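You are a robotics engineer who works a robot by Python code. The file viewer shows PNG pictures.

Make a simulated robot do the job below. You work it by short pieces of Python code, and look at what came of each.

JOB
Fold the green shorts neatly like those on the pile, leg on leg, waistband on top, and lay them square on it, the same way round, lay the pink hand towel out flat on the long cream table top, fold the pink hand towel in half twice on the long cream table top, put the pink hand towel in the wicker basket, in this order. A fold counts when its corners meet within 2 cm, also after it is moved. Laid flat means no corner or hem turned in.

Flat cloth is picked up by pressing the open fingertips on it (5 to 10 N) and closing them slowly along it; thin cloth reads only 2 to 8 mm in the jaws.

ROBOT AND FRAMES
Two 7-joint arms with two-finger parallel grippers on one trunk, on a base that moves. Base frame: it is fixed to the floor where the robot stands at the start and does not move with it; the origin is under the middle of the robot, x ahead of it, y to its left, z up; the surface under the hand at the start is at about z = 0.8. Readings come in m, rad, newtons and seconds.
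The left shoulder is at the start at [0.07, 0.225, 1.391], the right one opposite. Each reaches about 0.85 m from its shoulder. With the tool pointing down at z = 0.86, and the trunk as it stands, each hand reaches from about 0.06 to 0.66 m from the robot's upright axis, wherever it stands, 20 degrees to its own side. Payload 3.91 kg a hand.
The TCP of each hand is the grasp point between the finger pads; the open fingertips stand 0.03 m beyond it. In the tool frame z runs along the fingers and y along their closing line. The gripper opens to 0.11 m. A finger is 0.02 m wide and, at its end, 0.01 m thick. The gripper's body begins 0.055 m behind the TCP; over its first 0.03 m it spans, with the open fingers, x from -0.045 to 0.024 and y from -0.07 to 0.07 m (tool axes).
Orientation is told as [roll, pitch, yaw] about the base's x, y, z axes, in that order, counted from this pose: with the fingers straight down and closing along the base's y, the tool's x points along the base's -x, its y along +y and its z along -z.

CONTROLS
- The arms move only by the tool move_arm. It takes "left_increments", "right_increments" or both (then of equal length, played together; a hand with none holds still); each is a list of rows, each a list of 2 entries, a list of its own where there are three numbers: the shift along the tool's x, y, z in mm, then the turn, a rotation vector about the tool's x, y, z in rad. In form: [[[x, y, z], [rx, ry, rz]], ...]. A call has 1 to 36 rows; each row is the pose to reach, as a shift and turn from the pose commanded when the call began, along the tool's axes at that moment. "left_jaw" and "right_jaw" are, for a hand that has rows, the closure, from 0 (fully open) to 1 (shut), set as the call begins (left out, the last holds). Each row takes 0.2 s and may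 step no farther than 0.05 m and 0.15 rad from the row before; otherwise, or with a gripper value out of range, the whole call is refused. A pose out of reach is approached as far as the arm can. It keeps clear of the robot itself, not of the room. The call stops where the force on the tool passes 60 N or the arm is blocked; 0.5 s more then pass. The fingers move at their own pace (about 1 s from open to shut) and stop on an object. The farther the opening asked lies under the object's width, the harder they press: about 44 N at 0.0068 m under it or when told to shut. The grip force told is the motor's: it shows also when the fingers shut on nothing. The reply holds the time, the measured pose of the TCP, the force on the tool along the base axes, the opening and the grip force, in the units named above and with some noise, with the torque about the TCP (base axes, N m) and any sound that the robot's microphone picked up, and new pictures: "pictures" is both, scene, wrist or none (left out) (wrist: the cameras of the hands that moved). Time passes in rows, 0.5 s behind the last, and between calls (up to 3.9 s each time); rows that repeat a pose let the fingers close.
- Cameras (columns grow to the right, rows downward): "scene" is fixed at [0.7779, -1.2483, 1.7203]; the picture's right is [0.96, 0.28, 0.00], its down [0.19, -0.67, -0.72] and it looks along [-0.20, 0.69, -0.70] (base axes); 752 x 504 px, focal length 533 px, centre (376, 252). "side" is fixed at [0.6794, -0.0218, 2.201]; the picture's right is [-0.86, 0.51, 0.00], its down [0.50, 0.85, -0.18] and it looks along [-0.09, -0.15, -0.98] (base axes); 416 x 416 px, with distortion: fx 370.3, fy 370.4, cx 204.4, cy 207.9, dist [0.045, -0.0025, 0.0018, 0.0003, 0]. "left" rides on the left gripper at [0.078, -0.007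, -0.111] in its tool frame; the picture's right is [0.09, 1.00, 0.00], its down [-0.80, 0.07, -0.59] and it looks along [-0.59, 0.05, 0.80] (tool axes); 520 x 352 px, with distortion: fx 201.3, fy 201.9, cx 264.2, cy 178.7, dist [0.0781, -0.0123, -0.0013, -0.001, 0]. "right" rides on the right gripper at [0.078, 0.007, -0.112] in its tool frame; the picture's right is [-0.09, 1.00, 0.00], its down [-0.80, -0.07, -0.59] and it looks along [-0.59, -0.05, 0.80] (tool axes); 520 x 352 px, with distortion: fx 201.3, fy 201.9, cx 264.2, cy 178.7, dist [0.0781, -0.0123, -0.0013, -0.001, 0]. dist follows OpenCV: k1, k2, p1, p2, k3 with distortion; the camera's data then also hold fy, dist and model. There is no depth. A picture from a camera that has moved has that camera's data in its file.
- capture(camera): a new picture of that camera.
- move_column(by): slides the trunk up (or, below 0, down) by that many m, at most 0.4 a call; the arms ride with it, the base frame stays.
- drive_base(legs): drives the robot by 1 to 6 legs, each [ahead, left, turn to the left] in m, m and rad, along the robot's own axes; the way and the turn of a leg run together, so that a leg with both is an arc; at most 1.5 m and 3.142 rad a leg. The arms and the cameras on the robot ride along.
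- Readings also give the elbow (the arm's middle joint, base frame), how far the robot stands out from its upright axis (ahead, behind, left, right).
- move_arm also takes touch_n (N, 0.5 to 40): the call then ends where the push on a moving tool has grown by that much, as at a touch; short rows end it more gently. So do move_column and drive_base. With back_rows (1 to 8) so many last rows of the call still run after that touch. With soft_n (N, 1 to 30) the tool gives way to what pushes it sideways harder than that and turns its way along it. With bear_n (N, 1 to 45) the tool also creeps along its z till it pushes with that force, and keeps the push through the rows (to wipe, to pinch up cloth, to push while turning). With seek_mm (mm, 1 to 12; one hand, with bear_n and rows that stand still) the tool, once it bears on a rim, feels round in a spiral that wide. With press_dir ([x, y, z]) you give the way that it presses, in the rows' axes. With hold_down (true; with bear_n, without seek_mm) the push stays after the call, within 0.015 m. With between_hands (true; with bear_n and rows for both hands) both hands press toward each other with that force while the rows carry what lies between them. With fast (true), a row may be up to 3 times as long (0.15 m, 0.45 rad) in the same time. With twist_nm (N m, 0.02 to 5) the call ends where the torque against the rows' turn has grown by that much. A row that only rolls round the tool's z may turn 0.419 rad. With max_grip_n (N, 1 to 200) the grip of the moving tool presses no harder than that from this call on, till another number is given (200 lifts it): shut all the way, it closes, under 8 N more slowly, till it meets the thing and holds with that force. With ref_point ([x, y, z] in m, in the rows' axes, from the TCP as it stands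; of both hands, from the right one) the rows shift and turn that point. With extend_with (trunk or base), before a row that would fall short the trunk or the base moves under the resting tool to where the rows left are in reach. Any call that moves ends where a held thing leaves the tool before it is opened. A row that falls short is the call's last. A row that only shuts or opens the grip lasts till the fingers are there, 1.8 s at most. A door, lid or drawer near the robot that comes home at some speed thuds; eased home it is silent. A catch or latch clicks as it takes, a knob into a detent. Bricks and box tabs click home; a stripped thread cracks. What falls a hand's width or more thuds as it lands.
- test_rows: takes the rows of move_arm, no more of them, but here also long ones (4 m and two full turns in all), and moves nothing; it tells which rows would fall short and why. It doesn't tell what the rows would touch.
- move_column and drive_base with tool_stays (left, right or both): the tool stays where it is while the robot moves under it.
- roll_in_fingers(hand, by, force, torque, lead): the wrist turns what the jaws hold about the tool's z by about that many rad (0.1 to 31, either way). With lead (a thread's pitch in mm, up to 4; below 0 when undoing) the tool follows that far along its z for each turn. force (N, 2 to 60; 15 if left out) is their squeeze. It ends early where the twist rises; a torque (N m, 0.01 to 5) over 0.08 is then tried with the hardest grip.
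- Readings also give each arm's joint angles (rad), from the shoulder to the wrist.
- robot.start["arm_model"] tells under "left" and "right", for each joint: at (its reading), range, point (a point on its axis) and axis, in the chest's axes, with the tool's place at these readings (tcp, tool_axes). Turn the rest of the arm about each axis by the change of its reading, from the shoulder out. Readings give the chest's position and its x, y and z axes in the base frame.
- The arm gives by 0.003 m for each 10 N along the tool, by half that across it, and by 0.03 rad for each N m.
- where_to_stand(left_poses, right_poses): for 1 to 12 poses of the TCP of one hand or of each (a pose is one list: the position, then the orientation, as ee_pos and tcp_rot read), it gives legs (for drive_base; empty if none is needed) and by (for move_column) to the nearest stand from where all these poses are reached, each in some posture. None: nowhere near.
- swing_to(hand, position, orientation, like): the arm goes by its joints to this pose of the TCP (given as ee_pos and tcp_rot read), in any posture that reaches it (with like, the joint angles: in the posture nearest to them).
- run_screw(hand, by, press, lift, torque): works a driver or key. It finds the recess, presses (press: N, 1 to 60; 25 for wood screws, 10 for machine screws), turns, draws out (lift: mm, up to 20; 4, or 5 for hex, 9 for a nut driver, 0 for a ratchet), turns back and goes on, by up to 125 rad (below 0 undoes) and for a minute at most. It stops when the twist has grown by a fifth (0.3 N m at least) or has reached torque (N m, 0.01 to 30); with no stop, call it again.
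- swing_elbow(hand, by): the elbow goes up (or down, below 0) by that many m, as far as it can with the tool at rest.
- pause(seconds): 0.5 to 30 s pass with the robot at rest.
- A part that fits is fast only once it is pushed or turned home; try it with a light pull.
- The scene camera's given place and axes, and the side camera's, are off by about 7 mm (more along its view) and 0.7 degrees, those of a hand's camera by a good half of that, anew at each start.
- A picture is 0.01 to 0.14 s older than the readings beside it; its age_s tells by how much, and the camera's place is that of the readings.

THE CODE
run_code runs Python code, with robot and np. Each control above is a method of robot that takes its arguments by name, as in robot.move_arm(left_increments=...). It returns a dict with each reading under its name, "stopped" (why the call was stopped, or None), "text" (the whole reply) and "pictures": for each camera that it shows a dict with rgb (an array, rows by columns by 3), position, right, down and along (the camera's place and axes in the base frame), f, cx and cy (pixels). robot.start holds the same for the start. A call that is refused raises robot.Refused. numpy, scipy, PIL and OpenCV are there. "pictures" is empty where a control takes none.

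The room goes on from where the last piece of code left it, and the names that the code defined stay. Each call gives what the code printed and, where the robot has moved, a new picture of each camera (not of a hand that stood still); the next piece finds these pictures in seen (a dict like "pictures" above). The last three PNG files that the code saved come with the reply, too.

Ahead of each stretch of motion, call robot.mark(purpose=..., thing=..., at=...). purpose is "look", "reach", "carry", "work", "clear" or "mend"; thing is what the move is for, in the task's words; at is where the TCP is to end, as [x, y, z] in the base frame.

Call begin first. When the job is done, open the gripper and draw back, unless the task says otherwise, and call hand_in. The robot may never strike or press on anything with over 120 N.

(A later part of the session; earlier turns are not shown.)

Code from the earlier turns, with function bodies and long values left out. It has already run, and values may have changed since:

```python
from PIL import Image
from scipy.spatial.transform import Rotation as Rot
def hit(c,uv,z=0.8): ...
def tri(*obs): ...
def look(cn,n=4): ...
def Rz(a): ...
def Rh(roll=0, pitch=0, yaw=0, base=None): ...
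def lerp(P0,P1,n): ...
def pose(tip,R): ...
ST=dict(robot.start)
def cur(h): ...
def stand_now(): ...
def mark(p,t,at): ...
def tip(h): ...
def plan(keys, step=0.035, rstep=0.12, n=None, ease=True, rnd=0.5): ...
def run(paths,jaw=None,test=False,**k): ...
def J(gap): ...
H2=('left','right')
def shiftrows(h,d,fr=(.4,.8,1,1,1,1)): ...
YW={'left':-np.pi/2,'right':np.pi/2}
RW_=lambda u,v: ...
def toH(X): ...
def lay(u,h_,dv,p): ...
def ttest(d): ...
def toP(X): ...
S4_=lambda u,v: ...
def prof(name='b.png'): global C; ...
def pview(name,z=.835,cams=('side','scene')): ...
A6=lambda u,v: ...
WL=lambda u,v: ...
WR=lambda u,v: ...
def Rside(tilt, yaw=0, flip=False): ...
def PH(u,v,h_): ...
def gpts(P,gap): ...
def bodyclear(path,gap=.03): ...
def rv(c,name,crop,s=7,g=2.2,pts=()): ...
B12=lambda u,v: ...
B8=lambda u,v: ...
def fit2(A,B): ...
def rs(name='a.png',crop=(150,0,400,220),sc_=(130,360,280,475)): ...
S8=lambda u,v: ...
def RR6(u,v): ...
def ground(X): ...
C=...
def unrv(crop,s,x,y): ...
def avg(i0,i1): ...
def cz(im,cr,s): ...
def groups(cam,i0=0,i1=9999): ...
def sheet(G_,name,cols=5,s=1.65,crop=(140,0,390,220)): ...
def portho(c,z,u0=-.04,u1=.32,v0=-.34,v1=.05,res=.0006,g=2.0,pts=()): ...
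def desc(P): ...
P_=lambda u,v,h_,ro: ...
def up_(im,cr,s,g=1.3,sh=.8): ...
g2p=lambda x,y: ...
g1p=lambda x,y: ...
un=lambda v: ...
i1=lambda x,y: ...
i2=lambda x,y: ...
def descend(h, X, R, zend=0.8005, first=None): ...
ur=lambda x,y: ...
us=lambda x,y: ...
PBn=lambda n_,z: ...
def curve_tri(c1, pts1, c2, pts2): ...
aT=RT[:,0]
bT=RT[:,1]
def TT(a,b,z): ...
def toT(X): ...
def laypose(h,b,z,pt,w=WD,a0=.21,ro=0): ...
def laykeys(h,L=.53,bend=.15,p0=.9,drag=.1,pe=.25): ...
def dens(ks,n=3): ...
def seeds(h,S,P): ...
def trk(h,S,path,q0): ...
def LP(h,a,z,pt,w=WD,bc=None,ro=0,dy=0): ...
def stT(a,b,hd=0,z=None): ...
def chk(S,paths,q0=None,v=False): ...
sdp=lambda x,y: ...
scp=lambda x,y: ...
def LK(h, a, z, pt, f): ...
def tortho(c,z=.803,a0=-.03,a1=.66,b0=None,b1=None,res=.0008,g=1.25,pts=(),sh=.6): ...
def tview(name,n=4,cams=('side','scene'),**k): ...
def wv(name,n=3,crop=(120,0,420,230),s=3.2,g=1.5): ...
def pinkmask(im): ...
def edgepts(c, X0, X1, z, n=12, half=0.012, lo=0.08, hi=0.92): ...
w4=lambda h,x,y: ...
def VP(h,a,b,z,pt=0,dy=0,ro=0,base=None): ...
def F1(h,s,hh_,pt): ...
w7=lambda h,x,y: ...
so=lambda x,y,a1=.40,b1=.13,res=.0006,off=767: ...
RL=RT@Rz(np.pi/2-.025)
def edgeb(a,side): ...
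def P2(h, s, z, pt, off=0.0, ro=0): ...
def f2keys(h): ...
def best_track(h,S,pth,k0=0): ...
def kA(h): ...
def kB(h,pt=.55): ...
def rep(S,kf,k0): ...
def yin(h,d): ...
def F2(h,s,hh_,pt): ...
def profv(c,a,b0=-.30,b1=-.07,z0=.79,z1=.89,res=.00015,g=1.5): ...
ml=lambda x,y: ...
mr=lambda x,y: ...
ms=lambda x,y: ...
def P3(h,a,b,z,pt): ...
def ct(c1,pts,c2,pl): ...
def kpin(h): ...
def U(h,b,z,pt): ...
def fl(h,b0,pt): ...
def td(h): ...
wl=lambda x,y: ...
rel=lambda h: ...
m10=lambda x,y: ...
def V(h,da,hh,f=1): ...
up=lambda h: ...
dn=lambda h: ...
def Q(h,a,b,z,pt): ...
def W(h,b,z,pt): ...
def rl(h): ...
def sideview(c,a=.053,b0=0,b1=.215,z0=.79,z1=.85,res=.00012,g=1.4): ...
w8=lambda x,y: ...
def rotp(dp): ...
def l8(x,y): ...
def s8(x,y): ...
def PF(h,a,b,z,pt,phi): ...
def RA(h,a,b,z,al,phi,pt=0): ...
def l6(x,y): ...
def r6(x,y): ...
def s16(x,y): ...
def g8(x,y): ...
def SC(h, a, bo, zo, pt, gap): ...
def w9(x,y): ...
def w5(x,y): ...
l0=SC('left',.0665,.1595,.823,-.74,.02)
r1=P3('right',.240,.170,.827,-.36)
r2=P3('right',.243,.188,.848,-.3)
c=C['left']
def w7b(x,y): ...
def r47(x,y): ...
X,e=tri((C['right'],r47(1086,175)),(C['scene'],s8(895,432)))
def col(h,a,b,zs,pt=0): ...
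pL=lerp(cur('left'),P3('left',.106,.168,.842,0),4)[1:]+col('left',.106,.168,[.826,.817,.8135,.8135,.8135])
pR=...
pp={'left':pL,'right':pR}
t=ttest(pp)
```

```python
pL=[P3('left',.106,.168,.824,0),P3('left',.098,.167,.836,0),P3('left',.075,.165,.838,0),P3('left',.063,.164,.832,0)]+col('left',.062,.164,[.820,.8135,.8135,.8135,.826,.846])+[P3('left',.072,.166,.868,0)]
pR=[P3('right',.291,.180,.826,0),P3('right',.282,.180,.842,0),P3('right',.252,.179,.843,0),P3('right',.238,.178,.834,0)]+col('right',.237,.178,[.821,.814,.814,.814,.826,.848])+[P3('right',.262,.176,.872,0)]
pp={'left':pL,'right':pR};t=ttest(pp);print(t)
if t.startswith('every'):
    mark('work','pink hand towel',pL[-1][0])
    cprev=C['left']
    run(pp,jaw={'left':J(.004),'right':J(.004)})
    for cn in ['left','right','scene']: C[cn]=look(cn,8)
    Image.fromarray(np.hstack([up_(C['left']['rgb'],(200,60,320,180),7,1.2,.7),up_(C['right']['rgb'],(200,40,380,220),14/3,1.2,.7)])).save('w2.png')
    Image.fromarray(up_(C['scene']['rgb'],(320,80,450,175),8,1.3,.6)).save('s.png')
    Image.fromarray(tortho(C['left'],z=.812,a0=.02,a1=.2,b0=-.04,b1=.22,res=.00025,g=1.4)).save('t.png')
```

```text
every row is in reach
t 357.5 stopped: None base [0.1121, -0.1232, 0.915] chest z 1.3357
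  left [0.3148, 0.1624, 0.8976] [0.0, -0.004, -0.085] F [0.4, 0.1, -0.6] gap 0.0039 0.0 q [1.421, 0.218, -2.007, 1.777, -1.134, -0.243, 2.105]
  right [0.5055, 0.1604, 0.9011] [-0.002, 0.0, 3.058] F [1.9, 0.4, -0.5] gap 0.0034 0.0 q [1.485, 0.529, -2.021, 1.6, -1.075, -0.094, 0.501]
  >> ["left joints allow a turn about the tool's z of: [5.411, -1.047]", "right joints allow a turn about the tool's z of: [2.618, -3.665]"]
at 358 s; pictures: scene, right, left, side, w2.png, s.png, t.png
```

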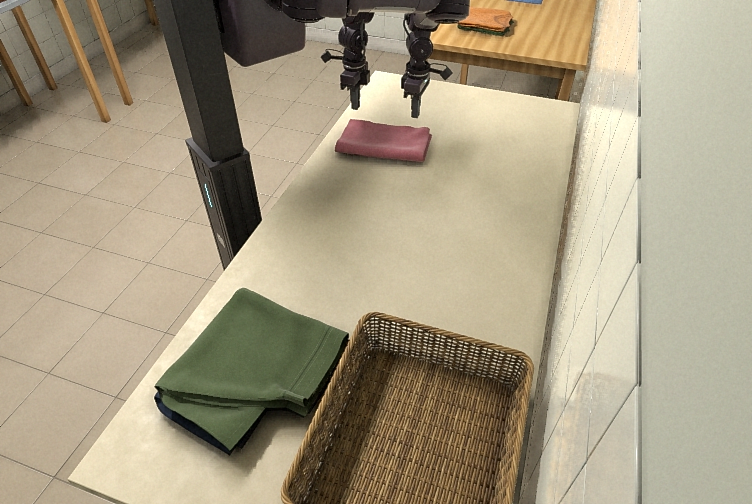

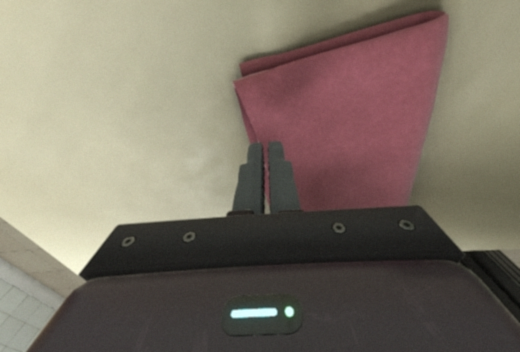

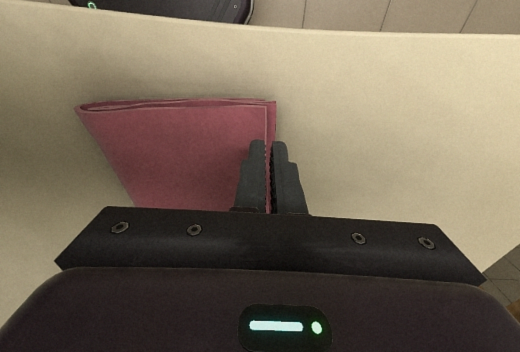

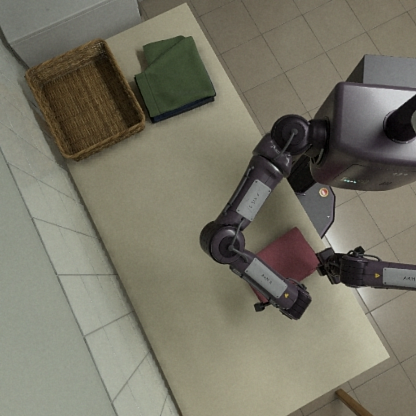

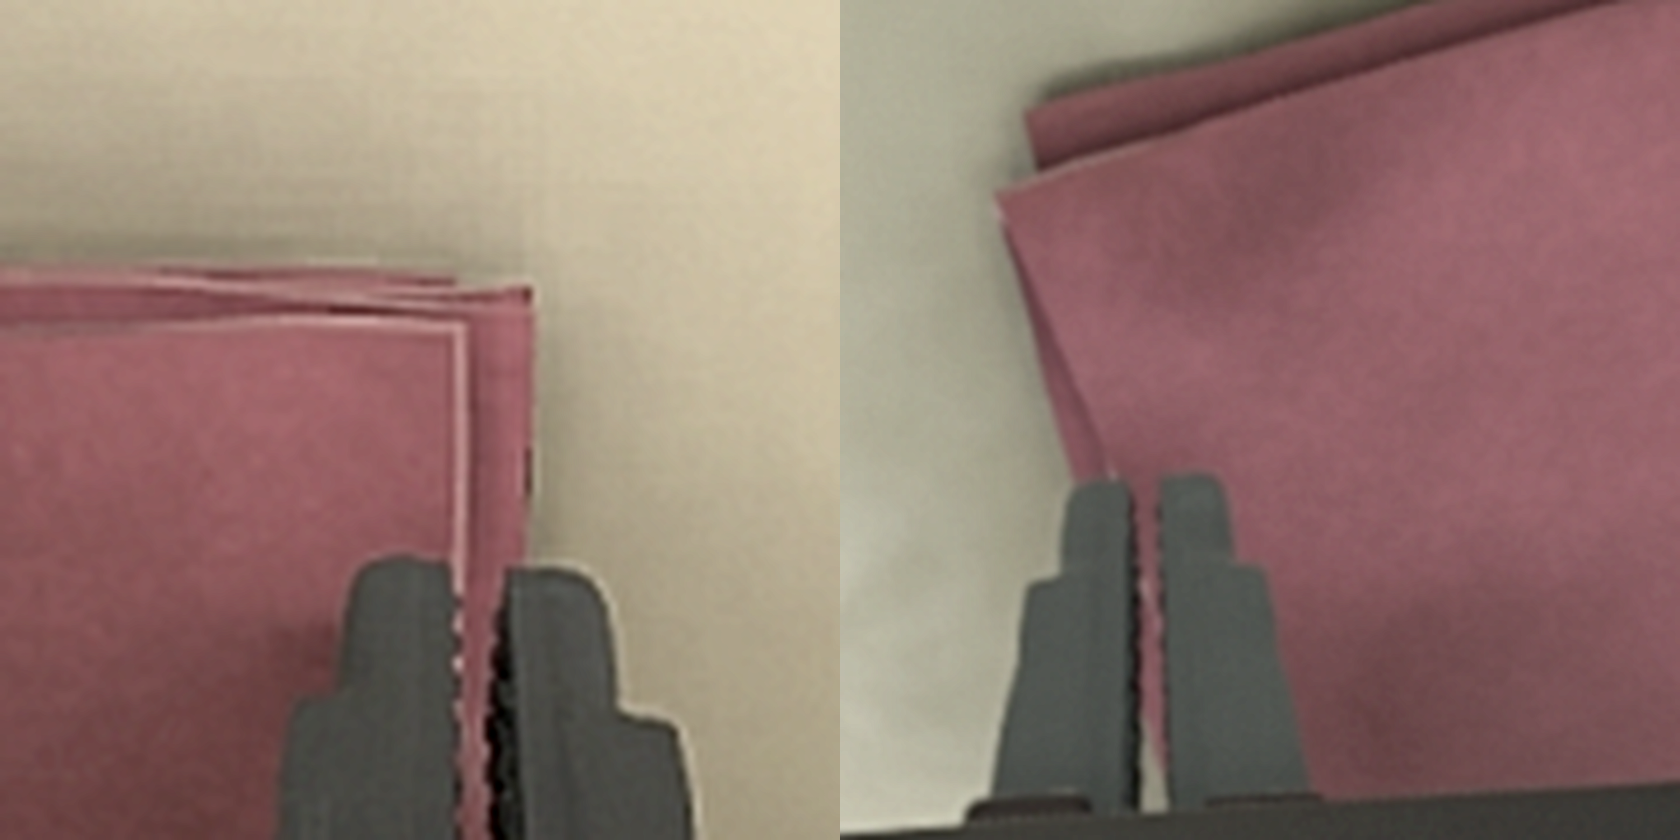

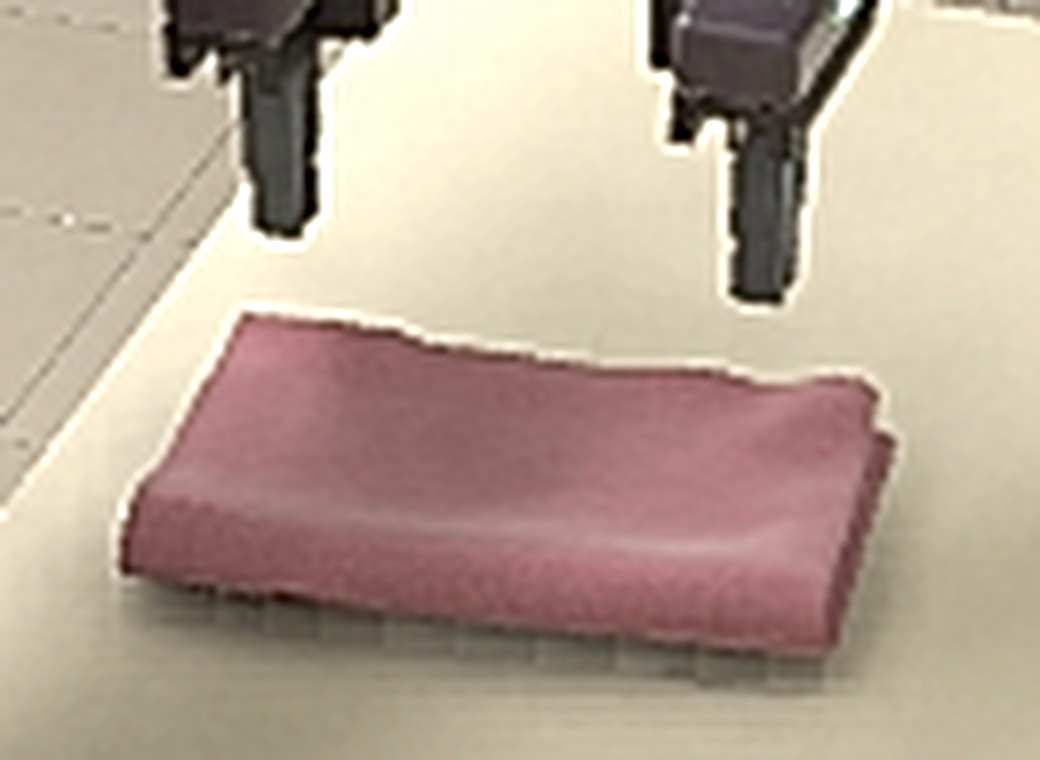

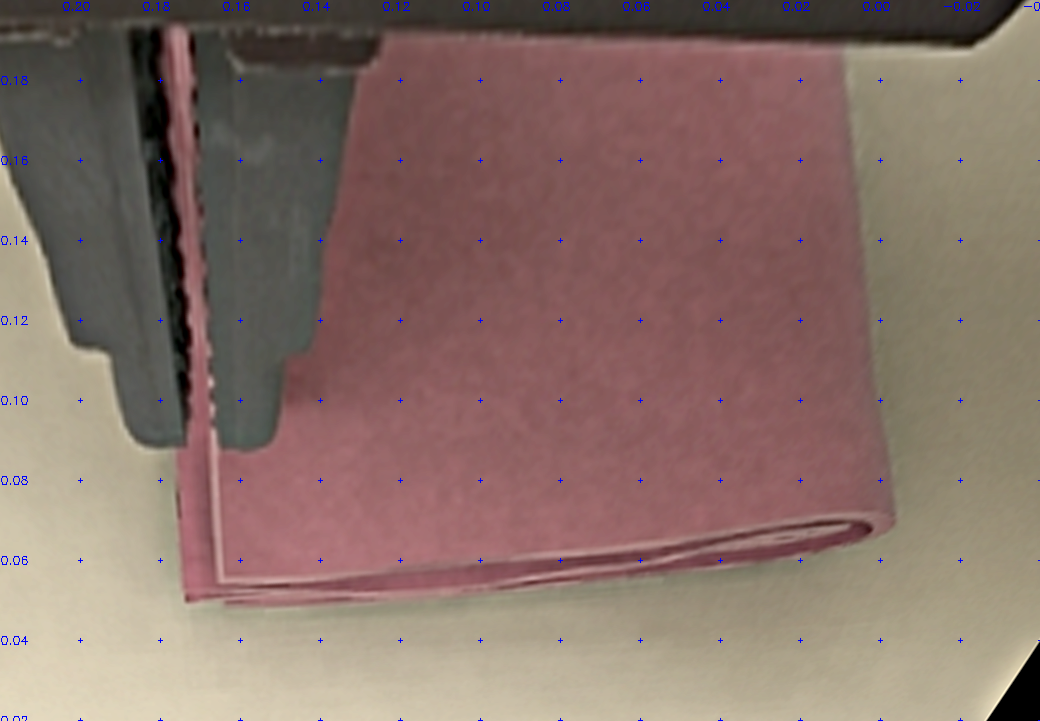

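```python
c=C['left']
for nm,xy,z in [('C',(456,278),.8035),('B',(533,288),.8085),('A',(535,310),.814),('D',(460,328),.823)]:
    print(nm,z,np.round(toT(hit(c,w7b(*xy),z)),4))
X,e=tri((c,w7b(455,332)),(C['scene'],s8(240,316)));print('D',np.round(toT(X),4),e)
X,e=tri((C['right'],r47(995,192)),(C['scene'],s8(878,393)));print('top tube',np.round(toT(X),4),e)
X,e=tri((C['right'],r47(1024,108)),(C['scene'],s8(895,436)));print('bot tube',np.round(toT(X),4),e)
Image.fromarray(tortho(C['right'],z=.815,a0=.2,a1=.35,b0=0,b1=.22,res=.00025,g=1.3)).save('t2.png')
tview('t.png',8,a0=-.02,a1=.78,b0=-1.05,b1=-.5,res=.0009,z=.808)
tview('t3.png',8,a0=-.02,a1=.78,b0=-1.05,b1=-.5,res=.0009,z=.89)
print({k:v for k,v in ST.items() if 'out' in k or 'stand' in k or 'extent' in k})
print([k for k in ST])
```

```text
C 0.8035 [0.0512 0.1642 0.8035]
B 0.8085 [0.0506 0.1742 0.8085]
A 0.814 [0.0517 0.1743 0.814 ]
D 0.823 [0.0517 0.1646 0.823 ]
D [0.0518 0.164  0.8239] [array([-0.1, -0.1]), array([ 0., -0.])]
top tube [0.3049 0.1975 0.8214] [array([0.5, 2. ]), array([0.5, 0.1])]
bot tube [0.3149 0.1914 0.808 ] [array([0.7, 2.6]), array([0.6, 0.1])]
{'stands out': [0.52, 0.26, 0.34, 0.44], "left joints allow a turn about the tool's z of": [5.411, -1.047], "right joints allow a turn about the tool's z of": [2.618, -3.665]}
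['stopped', 'text', 'clock', 'left_ee_pos', 'left_tcp_rot', 'left_force', 'left_wrist_torque', 'left_finger_gap', 'left_finger_force', 'left_joint angles', 'left_elbow', 'right_ee_pos', 'right_tcp_rot', 'right_force', 'right_wrist_torque', 'right_finger_gap', 'right_finger_force', 'right_joint angles', 'right_elbow', 'trunk travel left (down, up)', 'robot x, y, heading', 'stands out', 'chest position', 'chest axes', 'pictures', 'arm_model', "left joints allow a turn about the tool's z of", "right joints allow a turn about the tool's z of", 'left_mean force', 'right_mean force']
at 358 s; pictures: t2.png, t.png, t3.png
```

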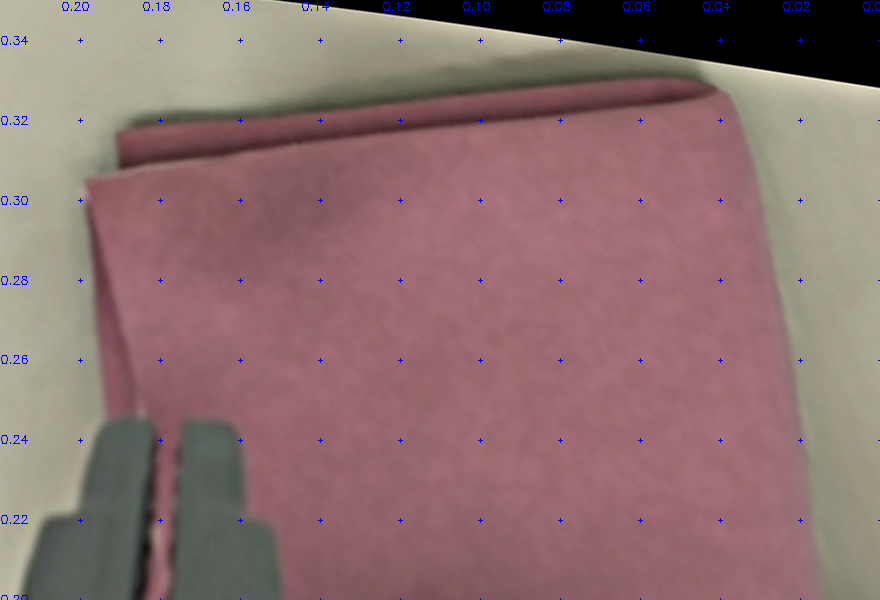

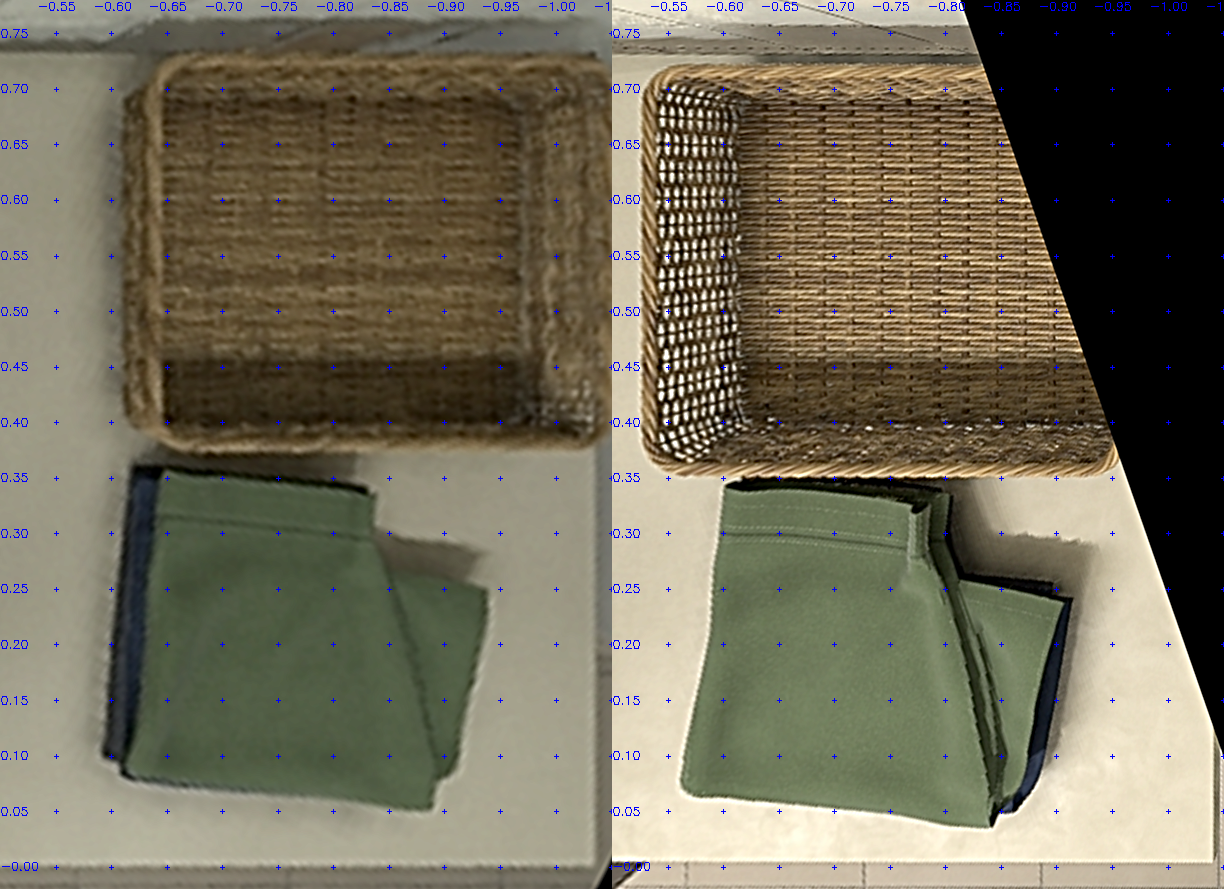

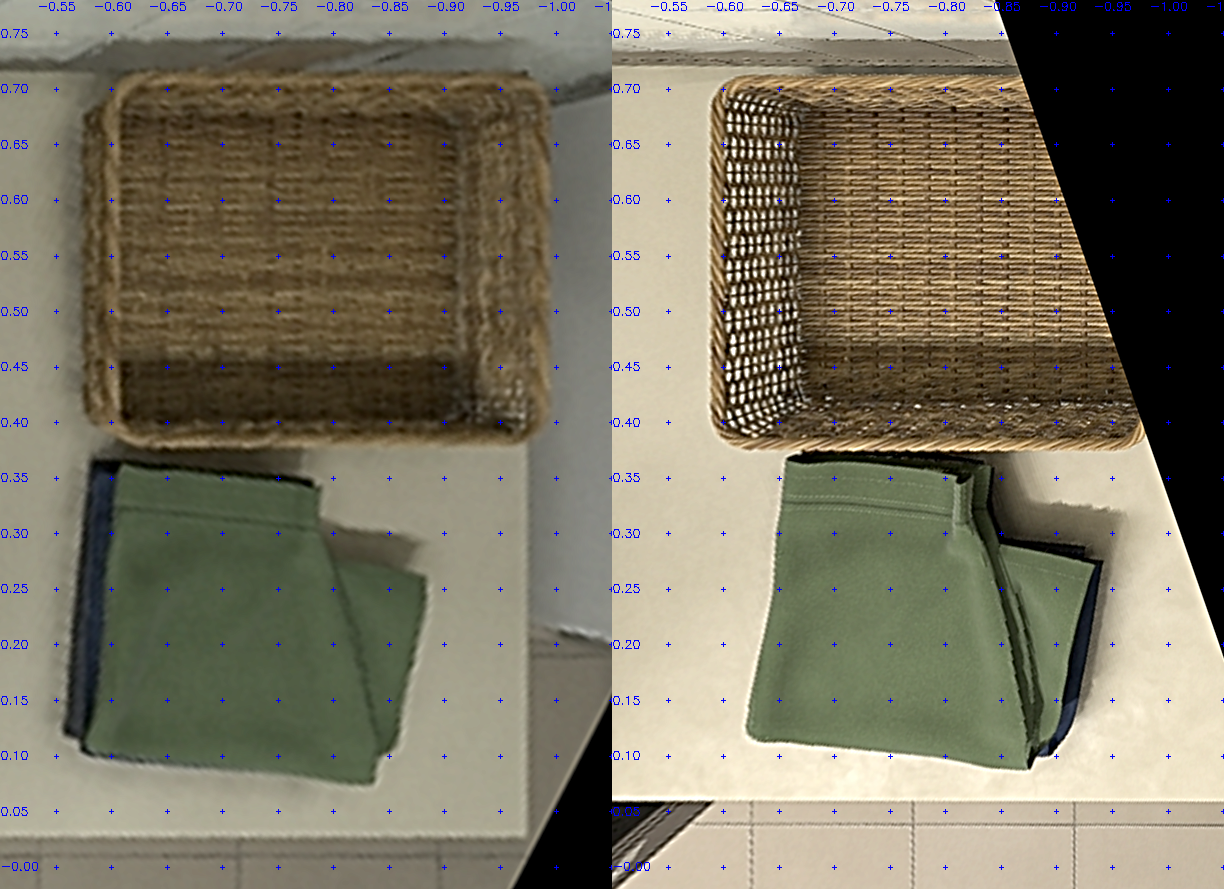

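```python
phL,phR=np.radians(-84.5),np.radians(95.5)
gL=PF('left',.0785,.106,.807,.18,phL);gR=PF('right',.3005,.124,.807,.18,phR)
hL=PF('left',.0775,.106,.850,.18,phL);hR=PF('right',.3015,.124,.852,.18,phR)
ap=plan({'left':[hL,gL],'right':[hR,gR]},step=.02,rstep=.14)
S0=stand_now();print(len(ap['left']),ttest(ap));print(chk(S0,ap))
uL=PF('left',.100,.106,1.0,.18,phL);uR=PF('right',.279,.121,1.0,.18,phR)
cL=PF('left',.1005,.108,.811,.18,phL);cR=PF('right',.279,.122,.811,.18,phR)
up={'left':ap['left']+lerp(gL,cL,3)[1:]+lerp(cL,uL,7)[1:],'right':ap['right']+lerp(gR,cR,3)[1:]+lerp(cR,uR,7)[1:]}
print(ttest(up));print(chk(S0,up))
qU={h:trk(h,S0,up[h],ST[h+'_joint angles'])[0][0][-1] for h in H2};print({h:q.round(2) for h,q in qU.items()})
def rel(S0,S1,P):
    Rr=Rz(S1[2]-S0[2]);p=Rr@(P[0]-np.array([S0[0],S0[1],0]))+np.array([S1[0],S1[1],S1[3]-S0[3]]);return (p,Rr@P[1])
def fin(h,a,b,z,pt,lean=0,rot=0):
    phi=np.radians(-178.6 if h=='left' else 1.4)+rot
    R=Rot.from_rotvec(Rz(rot)@bT*-lean).as_matrix()@Rh(0,pt,YW[h],Rz(phi)@RL);return pose(TT(a,b,z),R)
print(np.round(toT(fin('left',.5,-.7,.83,.1,.2)[0]),3))
for ba,bb,hd,dz in [(-.03,-.64,-.3,0),(-.03,-.64,-.15,0),(-.03,-.64,0,0),(-.03,-.64,-.45,0),(-.03,-.64,-.3,-.06),(-.03,-.64,-.15,-.06),(-.03,-.64,-.15,-.12),(-.03,-.64,0,-.12),(-.03,-.64,-.3,-.12)]:
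    S1=stT(ba,bb,hd,S0[3]+dz);S1a=S1[:3]+(S0[3],)
    P={}
    for h,u,b in(('left',uL,-.712),('right',uR,-.891)):
        P[h]=dens([rel(S0,S1,u),fin(h,.54,b,.98,.12),fin(h,.535,b,.87,.08),fin(h,.52,b,.825,.05)],4)
    print(ba,bb,hd,dz,chk(S1,P,qU))
```

```text
17 every row is in reach
({'left': 0.0, 'right': 0.0}, array([0.083, 0.088]), {'left': 0.29, 'right': 0.34})
every row is in reach
({'left': 0.0, 'right': 0.0}, array([0.083, 0.056]), {'left': 0.23, 'right': 0.2})
{'left': array([ 1.74,  0.16, -1.88,  2.09, -1.15, -0.14,  0.99]), 'right': array([ 1.72,  0.84, -1.92,  1.83, -1.26,  0.21, -1.25])}
[ 0.494 -0.697  0.859]
-0.03 -0.64 -0.3 0 ({'left': 0.0, 'right': 0.0}, array([0.079, 0.056]), {'left': 0.33, 'right': 0.22})
-0.03 -0.64 -0.15 0 ({'left': 0.0, 'right': 0.0}, array([0.079, 0.056]), {'left': 0.31, 'right': 0.22})
-0.03 -0.64 0 0 ({'left': 0.009, 'right': 0.0}, array([0.085, 0.056]), {'left': 0.04, 'right': 0.22})
-0.03 -0.64 -0.45 0 ({'left': 0.0, 'right': 0.018}, array([0.079, 0.056]), {'left': 0.31, 'right': 0.04})
-0.03 -0.64 -0.3 -0.06 ({'left': 0.0, 'right': 0.0}, array([0.079, 0.056]), {'left': 0.3, 'right': 0.22})
-0.03 -0.64 -0.15 -0.06 ({'left': 0.0, 'right': 0.0}, array([0.079, 0.056]), {'left': 0.28, 'right': 0.22})
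-0.03 -0.64 -0.15 -0.12 ({'left': 0.0, 'right': 0.0}, array([0.079, 0.056]), {'left': 0.28, 'right': 0.19})
-0.03 -0.64 0 -0.12 ({'left': 0.0, 'right': 0.0}, array([0.079, 0.056]), {'left': 0.17, 'right': 0.15})
-0.03 -0.64 -0.3 -0.12 ({'left': 0.0, 'right': 0.0}, array([0.079, 0.056]), {'left': 0.26, 'right': 0.21})
at 358 s; pictures: scene, side
```

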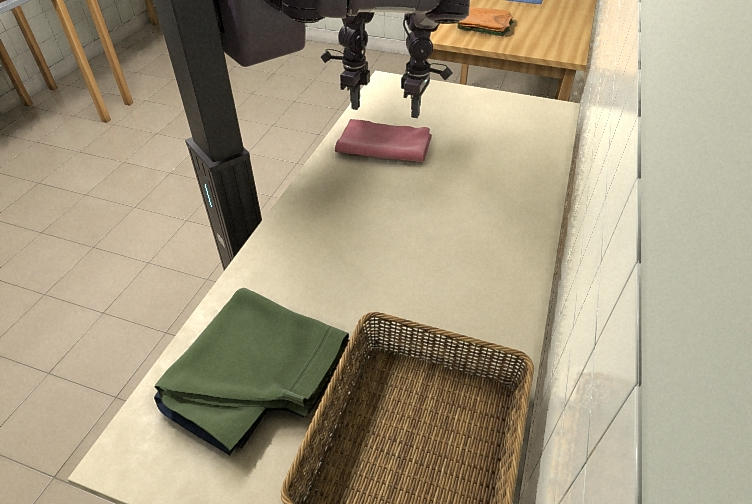

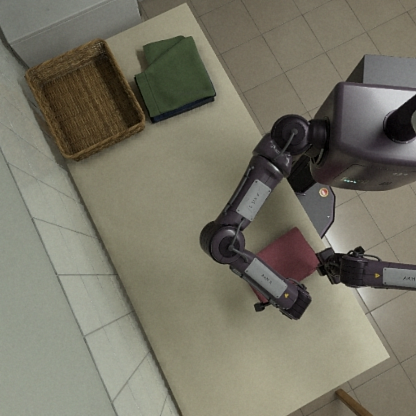

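```python
ap=plan({'left':[hL],'right':[hR]},step=.025,rstep=.145,ease=False)
t=ttest(ap);print(len(ap['left']),t)
mark('reach','pink hand towel',gL[0])
run(ap,jaw={'left':J(.063),'right':J(.061)})
for h in H2: print(h,np.round(toT(tip(h)),4),ST[h+'_finger_gap'],ST[h+'_force'])
for cn in ['left','right']: C[cn]=look(cn,6)
Image.fromarray(np.hstack([tortho(C['right'],z=.812,a0=.2,a1=.36,b0=.02,b1=.22,res=.00025,g=1.3),tortho(C['left'],z=.808,a0=.01,a1=.17,b0=0,b1=.2,res=.00025,g=1.3)])).save('t.png')
wv('w.png',4,(110,20,420,230),3)
```

```text
12 every row is in reach
t 361.1 stopped: None base [0.1121, -0.1232, 0.915] chest z 1.3348
  left [0.3127, 0.1008, 0.8788] [0.182, 0.0, -1.555] F [0.7, 0.3, -0.6] gap 0.063 0.1 q [1.553, 0.03, -2.281, 1.923, -0.778, -0.389, 0.874]
  right [0.5482, 0.1075, 0.8814] [-0.18, 0.002, -1.559] F [0.3, 1.6, -1.9] gap 0.0606 0.1 q [1.552, 0.696, -2.208, 1.597, -0.876, 0.14, -1.339]
  >> ["left joints allow a turn about the tool's z of: [4.014, -2.618]", "right joints allow a turn about the tool's z of: [4.538, -1.745]"]
left [0.0781 0.1055 0.8493] 0.063 [0.7, 0.3, -0.6]
right [0.3021 0.1249 0.8519] 0.0606 [0.3, 1.6, -1.9]
at 361 s; pictures: scene, right, left, side, t.png, w.png
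```

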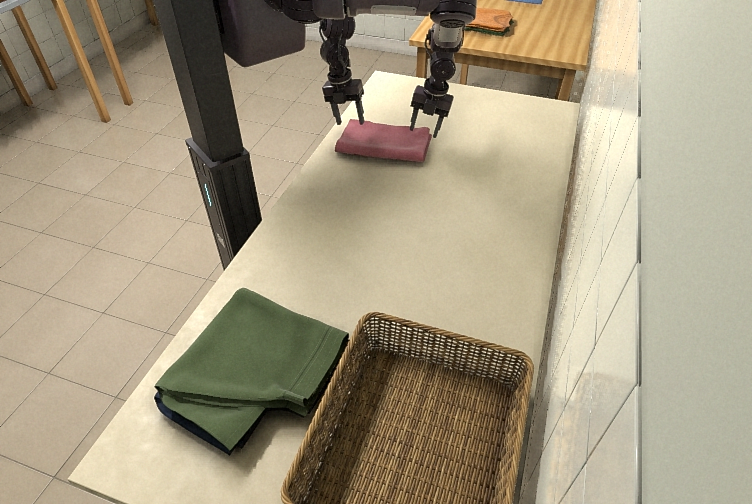

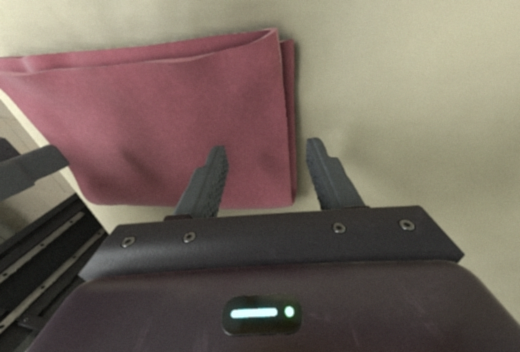

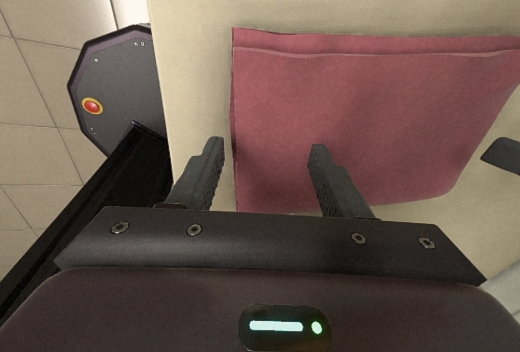

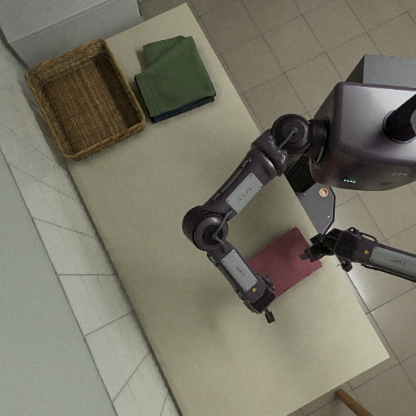

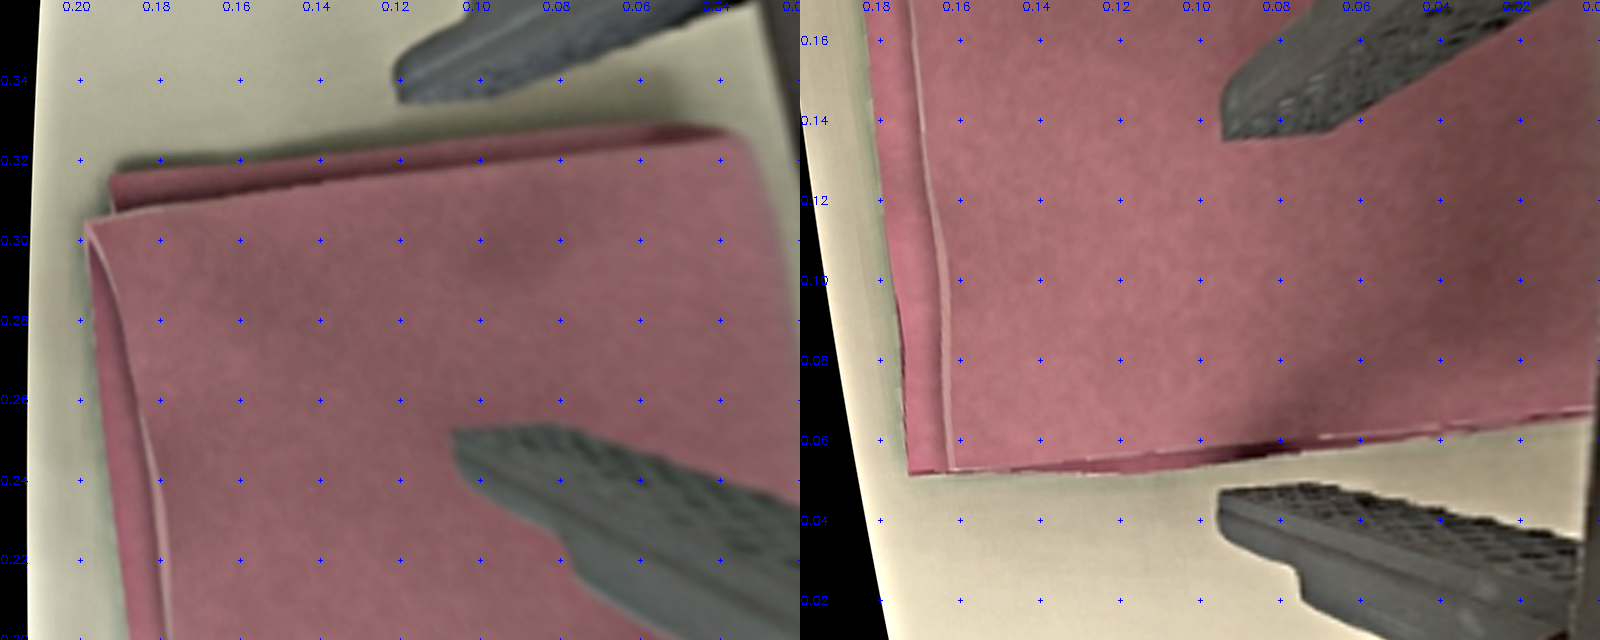

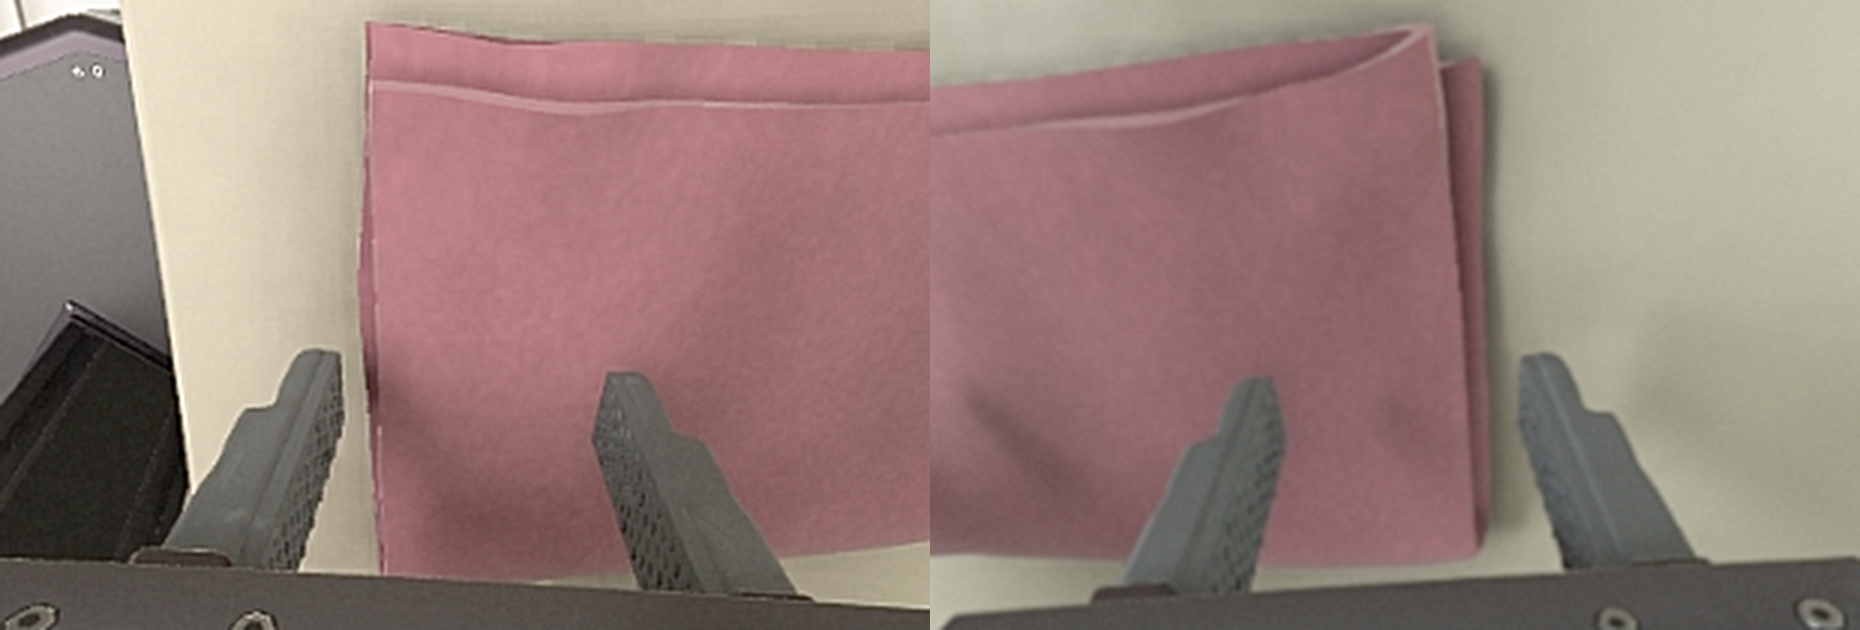

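```python
gL=PF('left',.078,.106,.8058,.18,phL);gR=PF('right',.2995,.124,.8058,.18,phR)
pp=plan({'left':[gL],'right':[gR]},step=.016)
F0={h:np.array(ST[h+'_force']) for h in H2};T0={h:np.array(ST[h+'_wrist_torque']) for h in H2}
mark('reach','pink hand towel',gL[0])
run(pp)
for h in H2: print(h,np.round(toT(tip(h)),4),np.array(ST[h+'_force'])-F0[h],np.array(ST[h+'_wrist_torque'])-T0[h])
wv('w.png',4,(90,0,440,230),2.65)
C['scene']=look('scene',4)
Image.fromarray(up_(C['scene']['rgb'],(320,80,450,175),8,1.3,.6)).save('s.png')
```

```text
t 362.3 stopped: None base [0.1121, -0.1231, 0.915] chest z 1.3363
  left [0.3125, 0.101, 0.8372] [0.183, 0.002, -1.553] F [1.0, 0.6, 5.8] gap 0.063 0.0 q [1.374, 0.079, -2.258, 1.798, -0.77, -0.469, 0.712]
  right [0.5458, 0.1072, 0.8375] [-0.183, 0.002, -1.55] F [0.9, 1.1, 4.5] gap 0.0608 0.5 q [1.445, 0.632, -2.227, 1.478, -0.798, 0.136, -1.375]
  >> ["left joints allow a turn about the tool's z of: [4.014, -5.76]", "right joints allow a turn about the tool's z of: [4.712, -1.745]"]
left [0.078  0.1058 0.8077] [0.3 0.3 6.4] [0.24 0.08 0.01]
right [0.2996 0.1244 0.808 ] [ 0.6 -0.5  6.4] [0.08 0.08 0.15]
at 362 s; pictures: scene, right, left, side, w.png, s.png
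```

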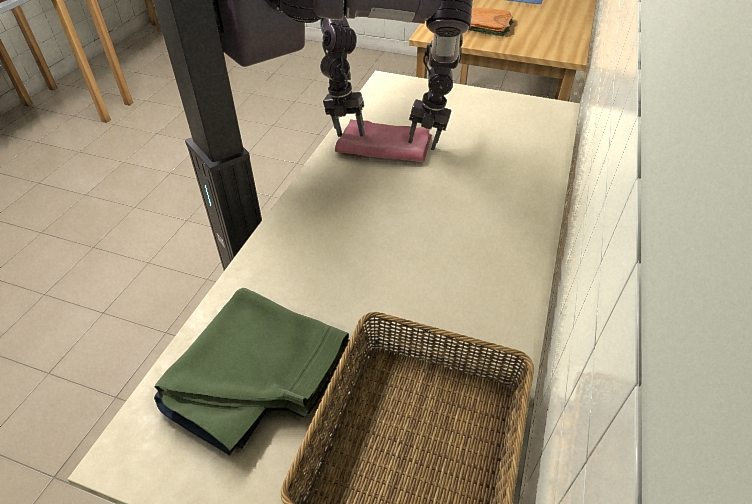

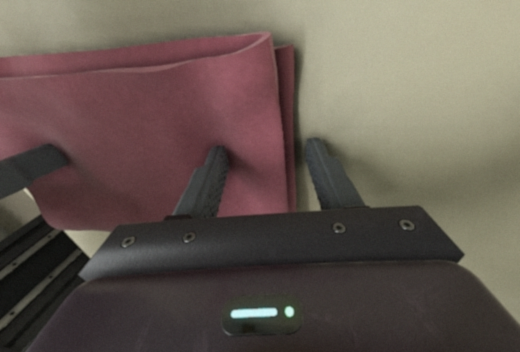

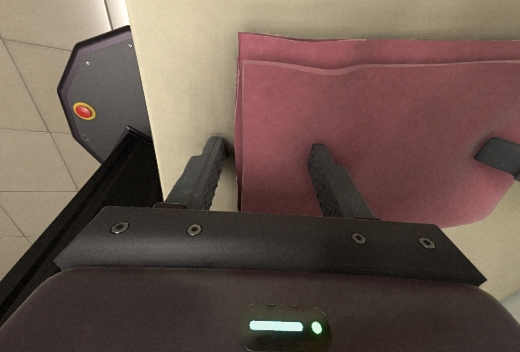

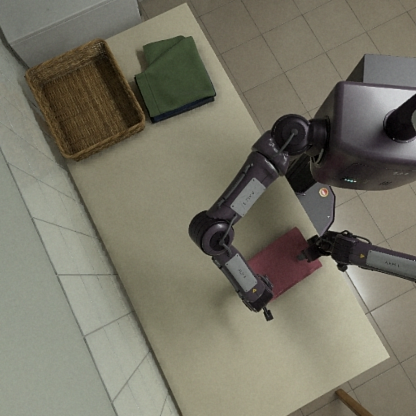

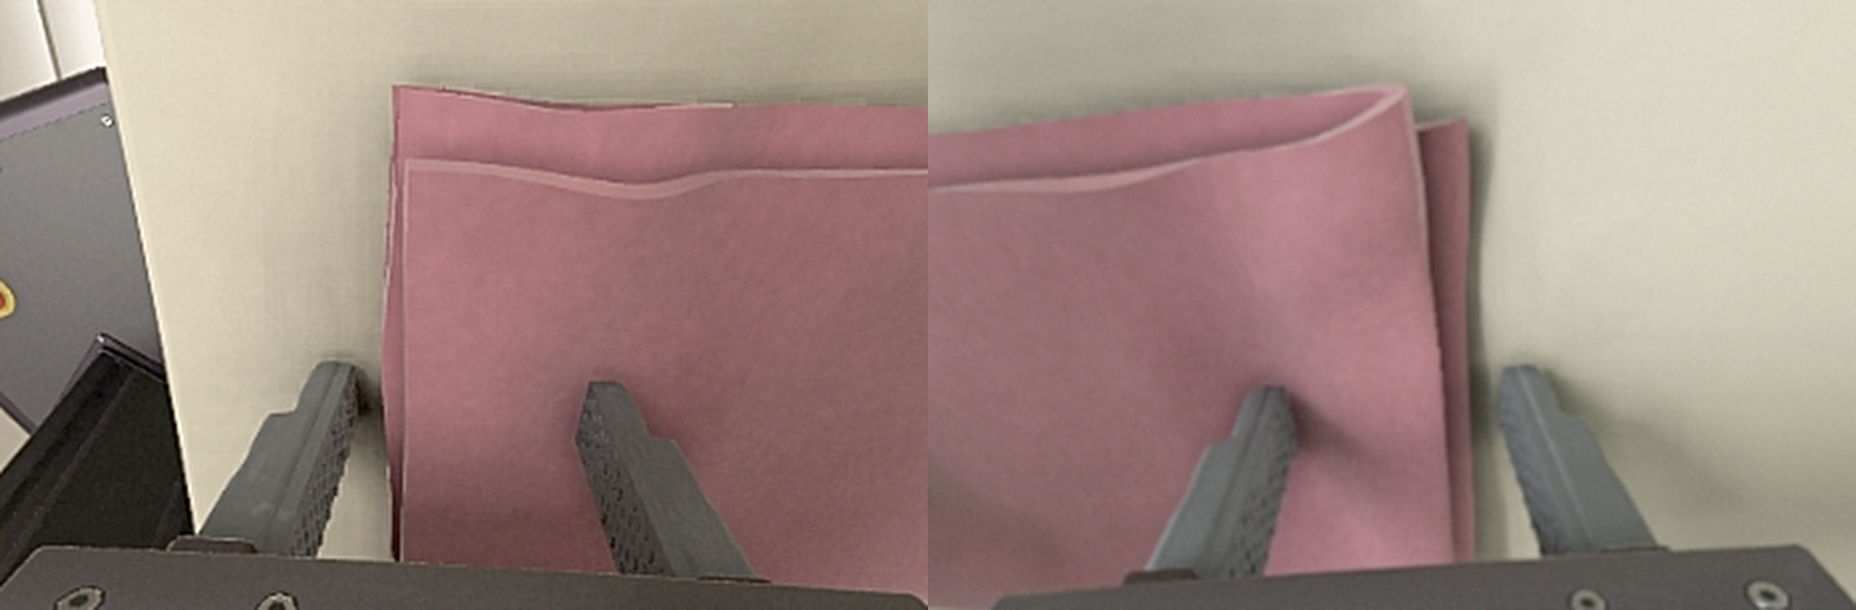

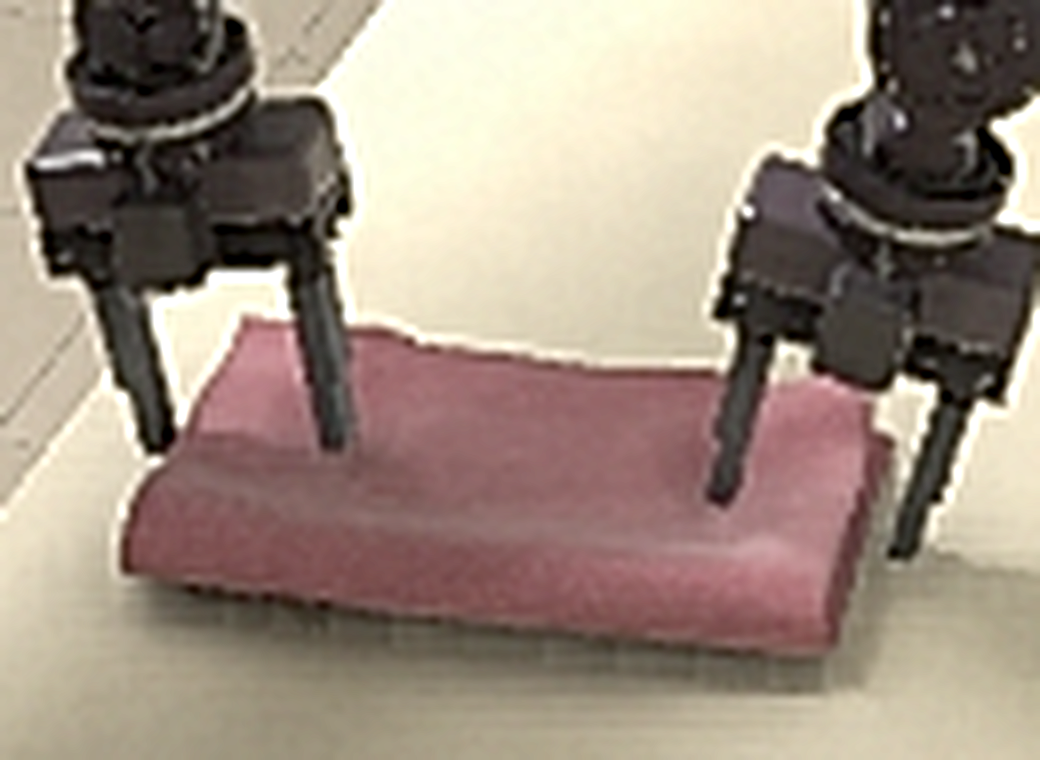

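```python
pp={'left':shiftrows('left',yin('left',aT)*.0135,fr=(.65,1,1)),'right':shiftrows('right',yin('right',-aT)*.0125,fr=(.65,1,1))}
mark('reach','pink hand towel',pp['left'][-1][0])
run(pp,jaw={'left':J(.036),'right':J(.036)})
for h in H2: print(h,np.round(toT(tip(h)),4),np.array(ST[h+'_force'])-F0[h],ST[h+'_finger_gap'],ST[h+'_finger_force'])
wv('w.png',4,(90,0,440,230),2.65)
C['scene']=look('scene',4)
Image.fromarray(up_(C['scene']['rgb'],(320,80,450,175),8,1.3,.6)).save('s.png')
```

```text
t 363.4 stopped: None base [0.1121, -0.1232, 0.915] chest z 1.3361
  left [0.3265, 0.1014, 0.8391] [0.18, 0.0, -1.562] F [0.9, -0.6, 3.6] gap 0.0363 1.7 q [1.375, 0.058, -2.238, 1.759, -0.787, -0.435, 0.703]
  right [0.533, 0.1068, 0.8391] [-0.183, 0.0, -1.55] F [1.2, 1.2, 1.8] gap 0.036 1.4 q [1.445, 0.63, -2.218, 1.515, -0.805, 0.11, -1.346]
  >> ["left joints allow a turn about the tool's z of: [4.014, -5.76]", "right joints allow a turn about the tool's z of: [4.712, -1.745]"]
left [0.0918 0.1069 0.8096] [ 0.2 -0.9  4.2] 0.0363 1.7
right [0.2869 0.1232 0.8096] [ 0.9 -0.4  3.7] 0.036 1.4
at 364 s; pictures: scene, right, left, side, w.png, s.png
```

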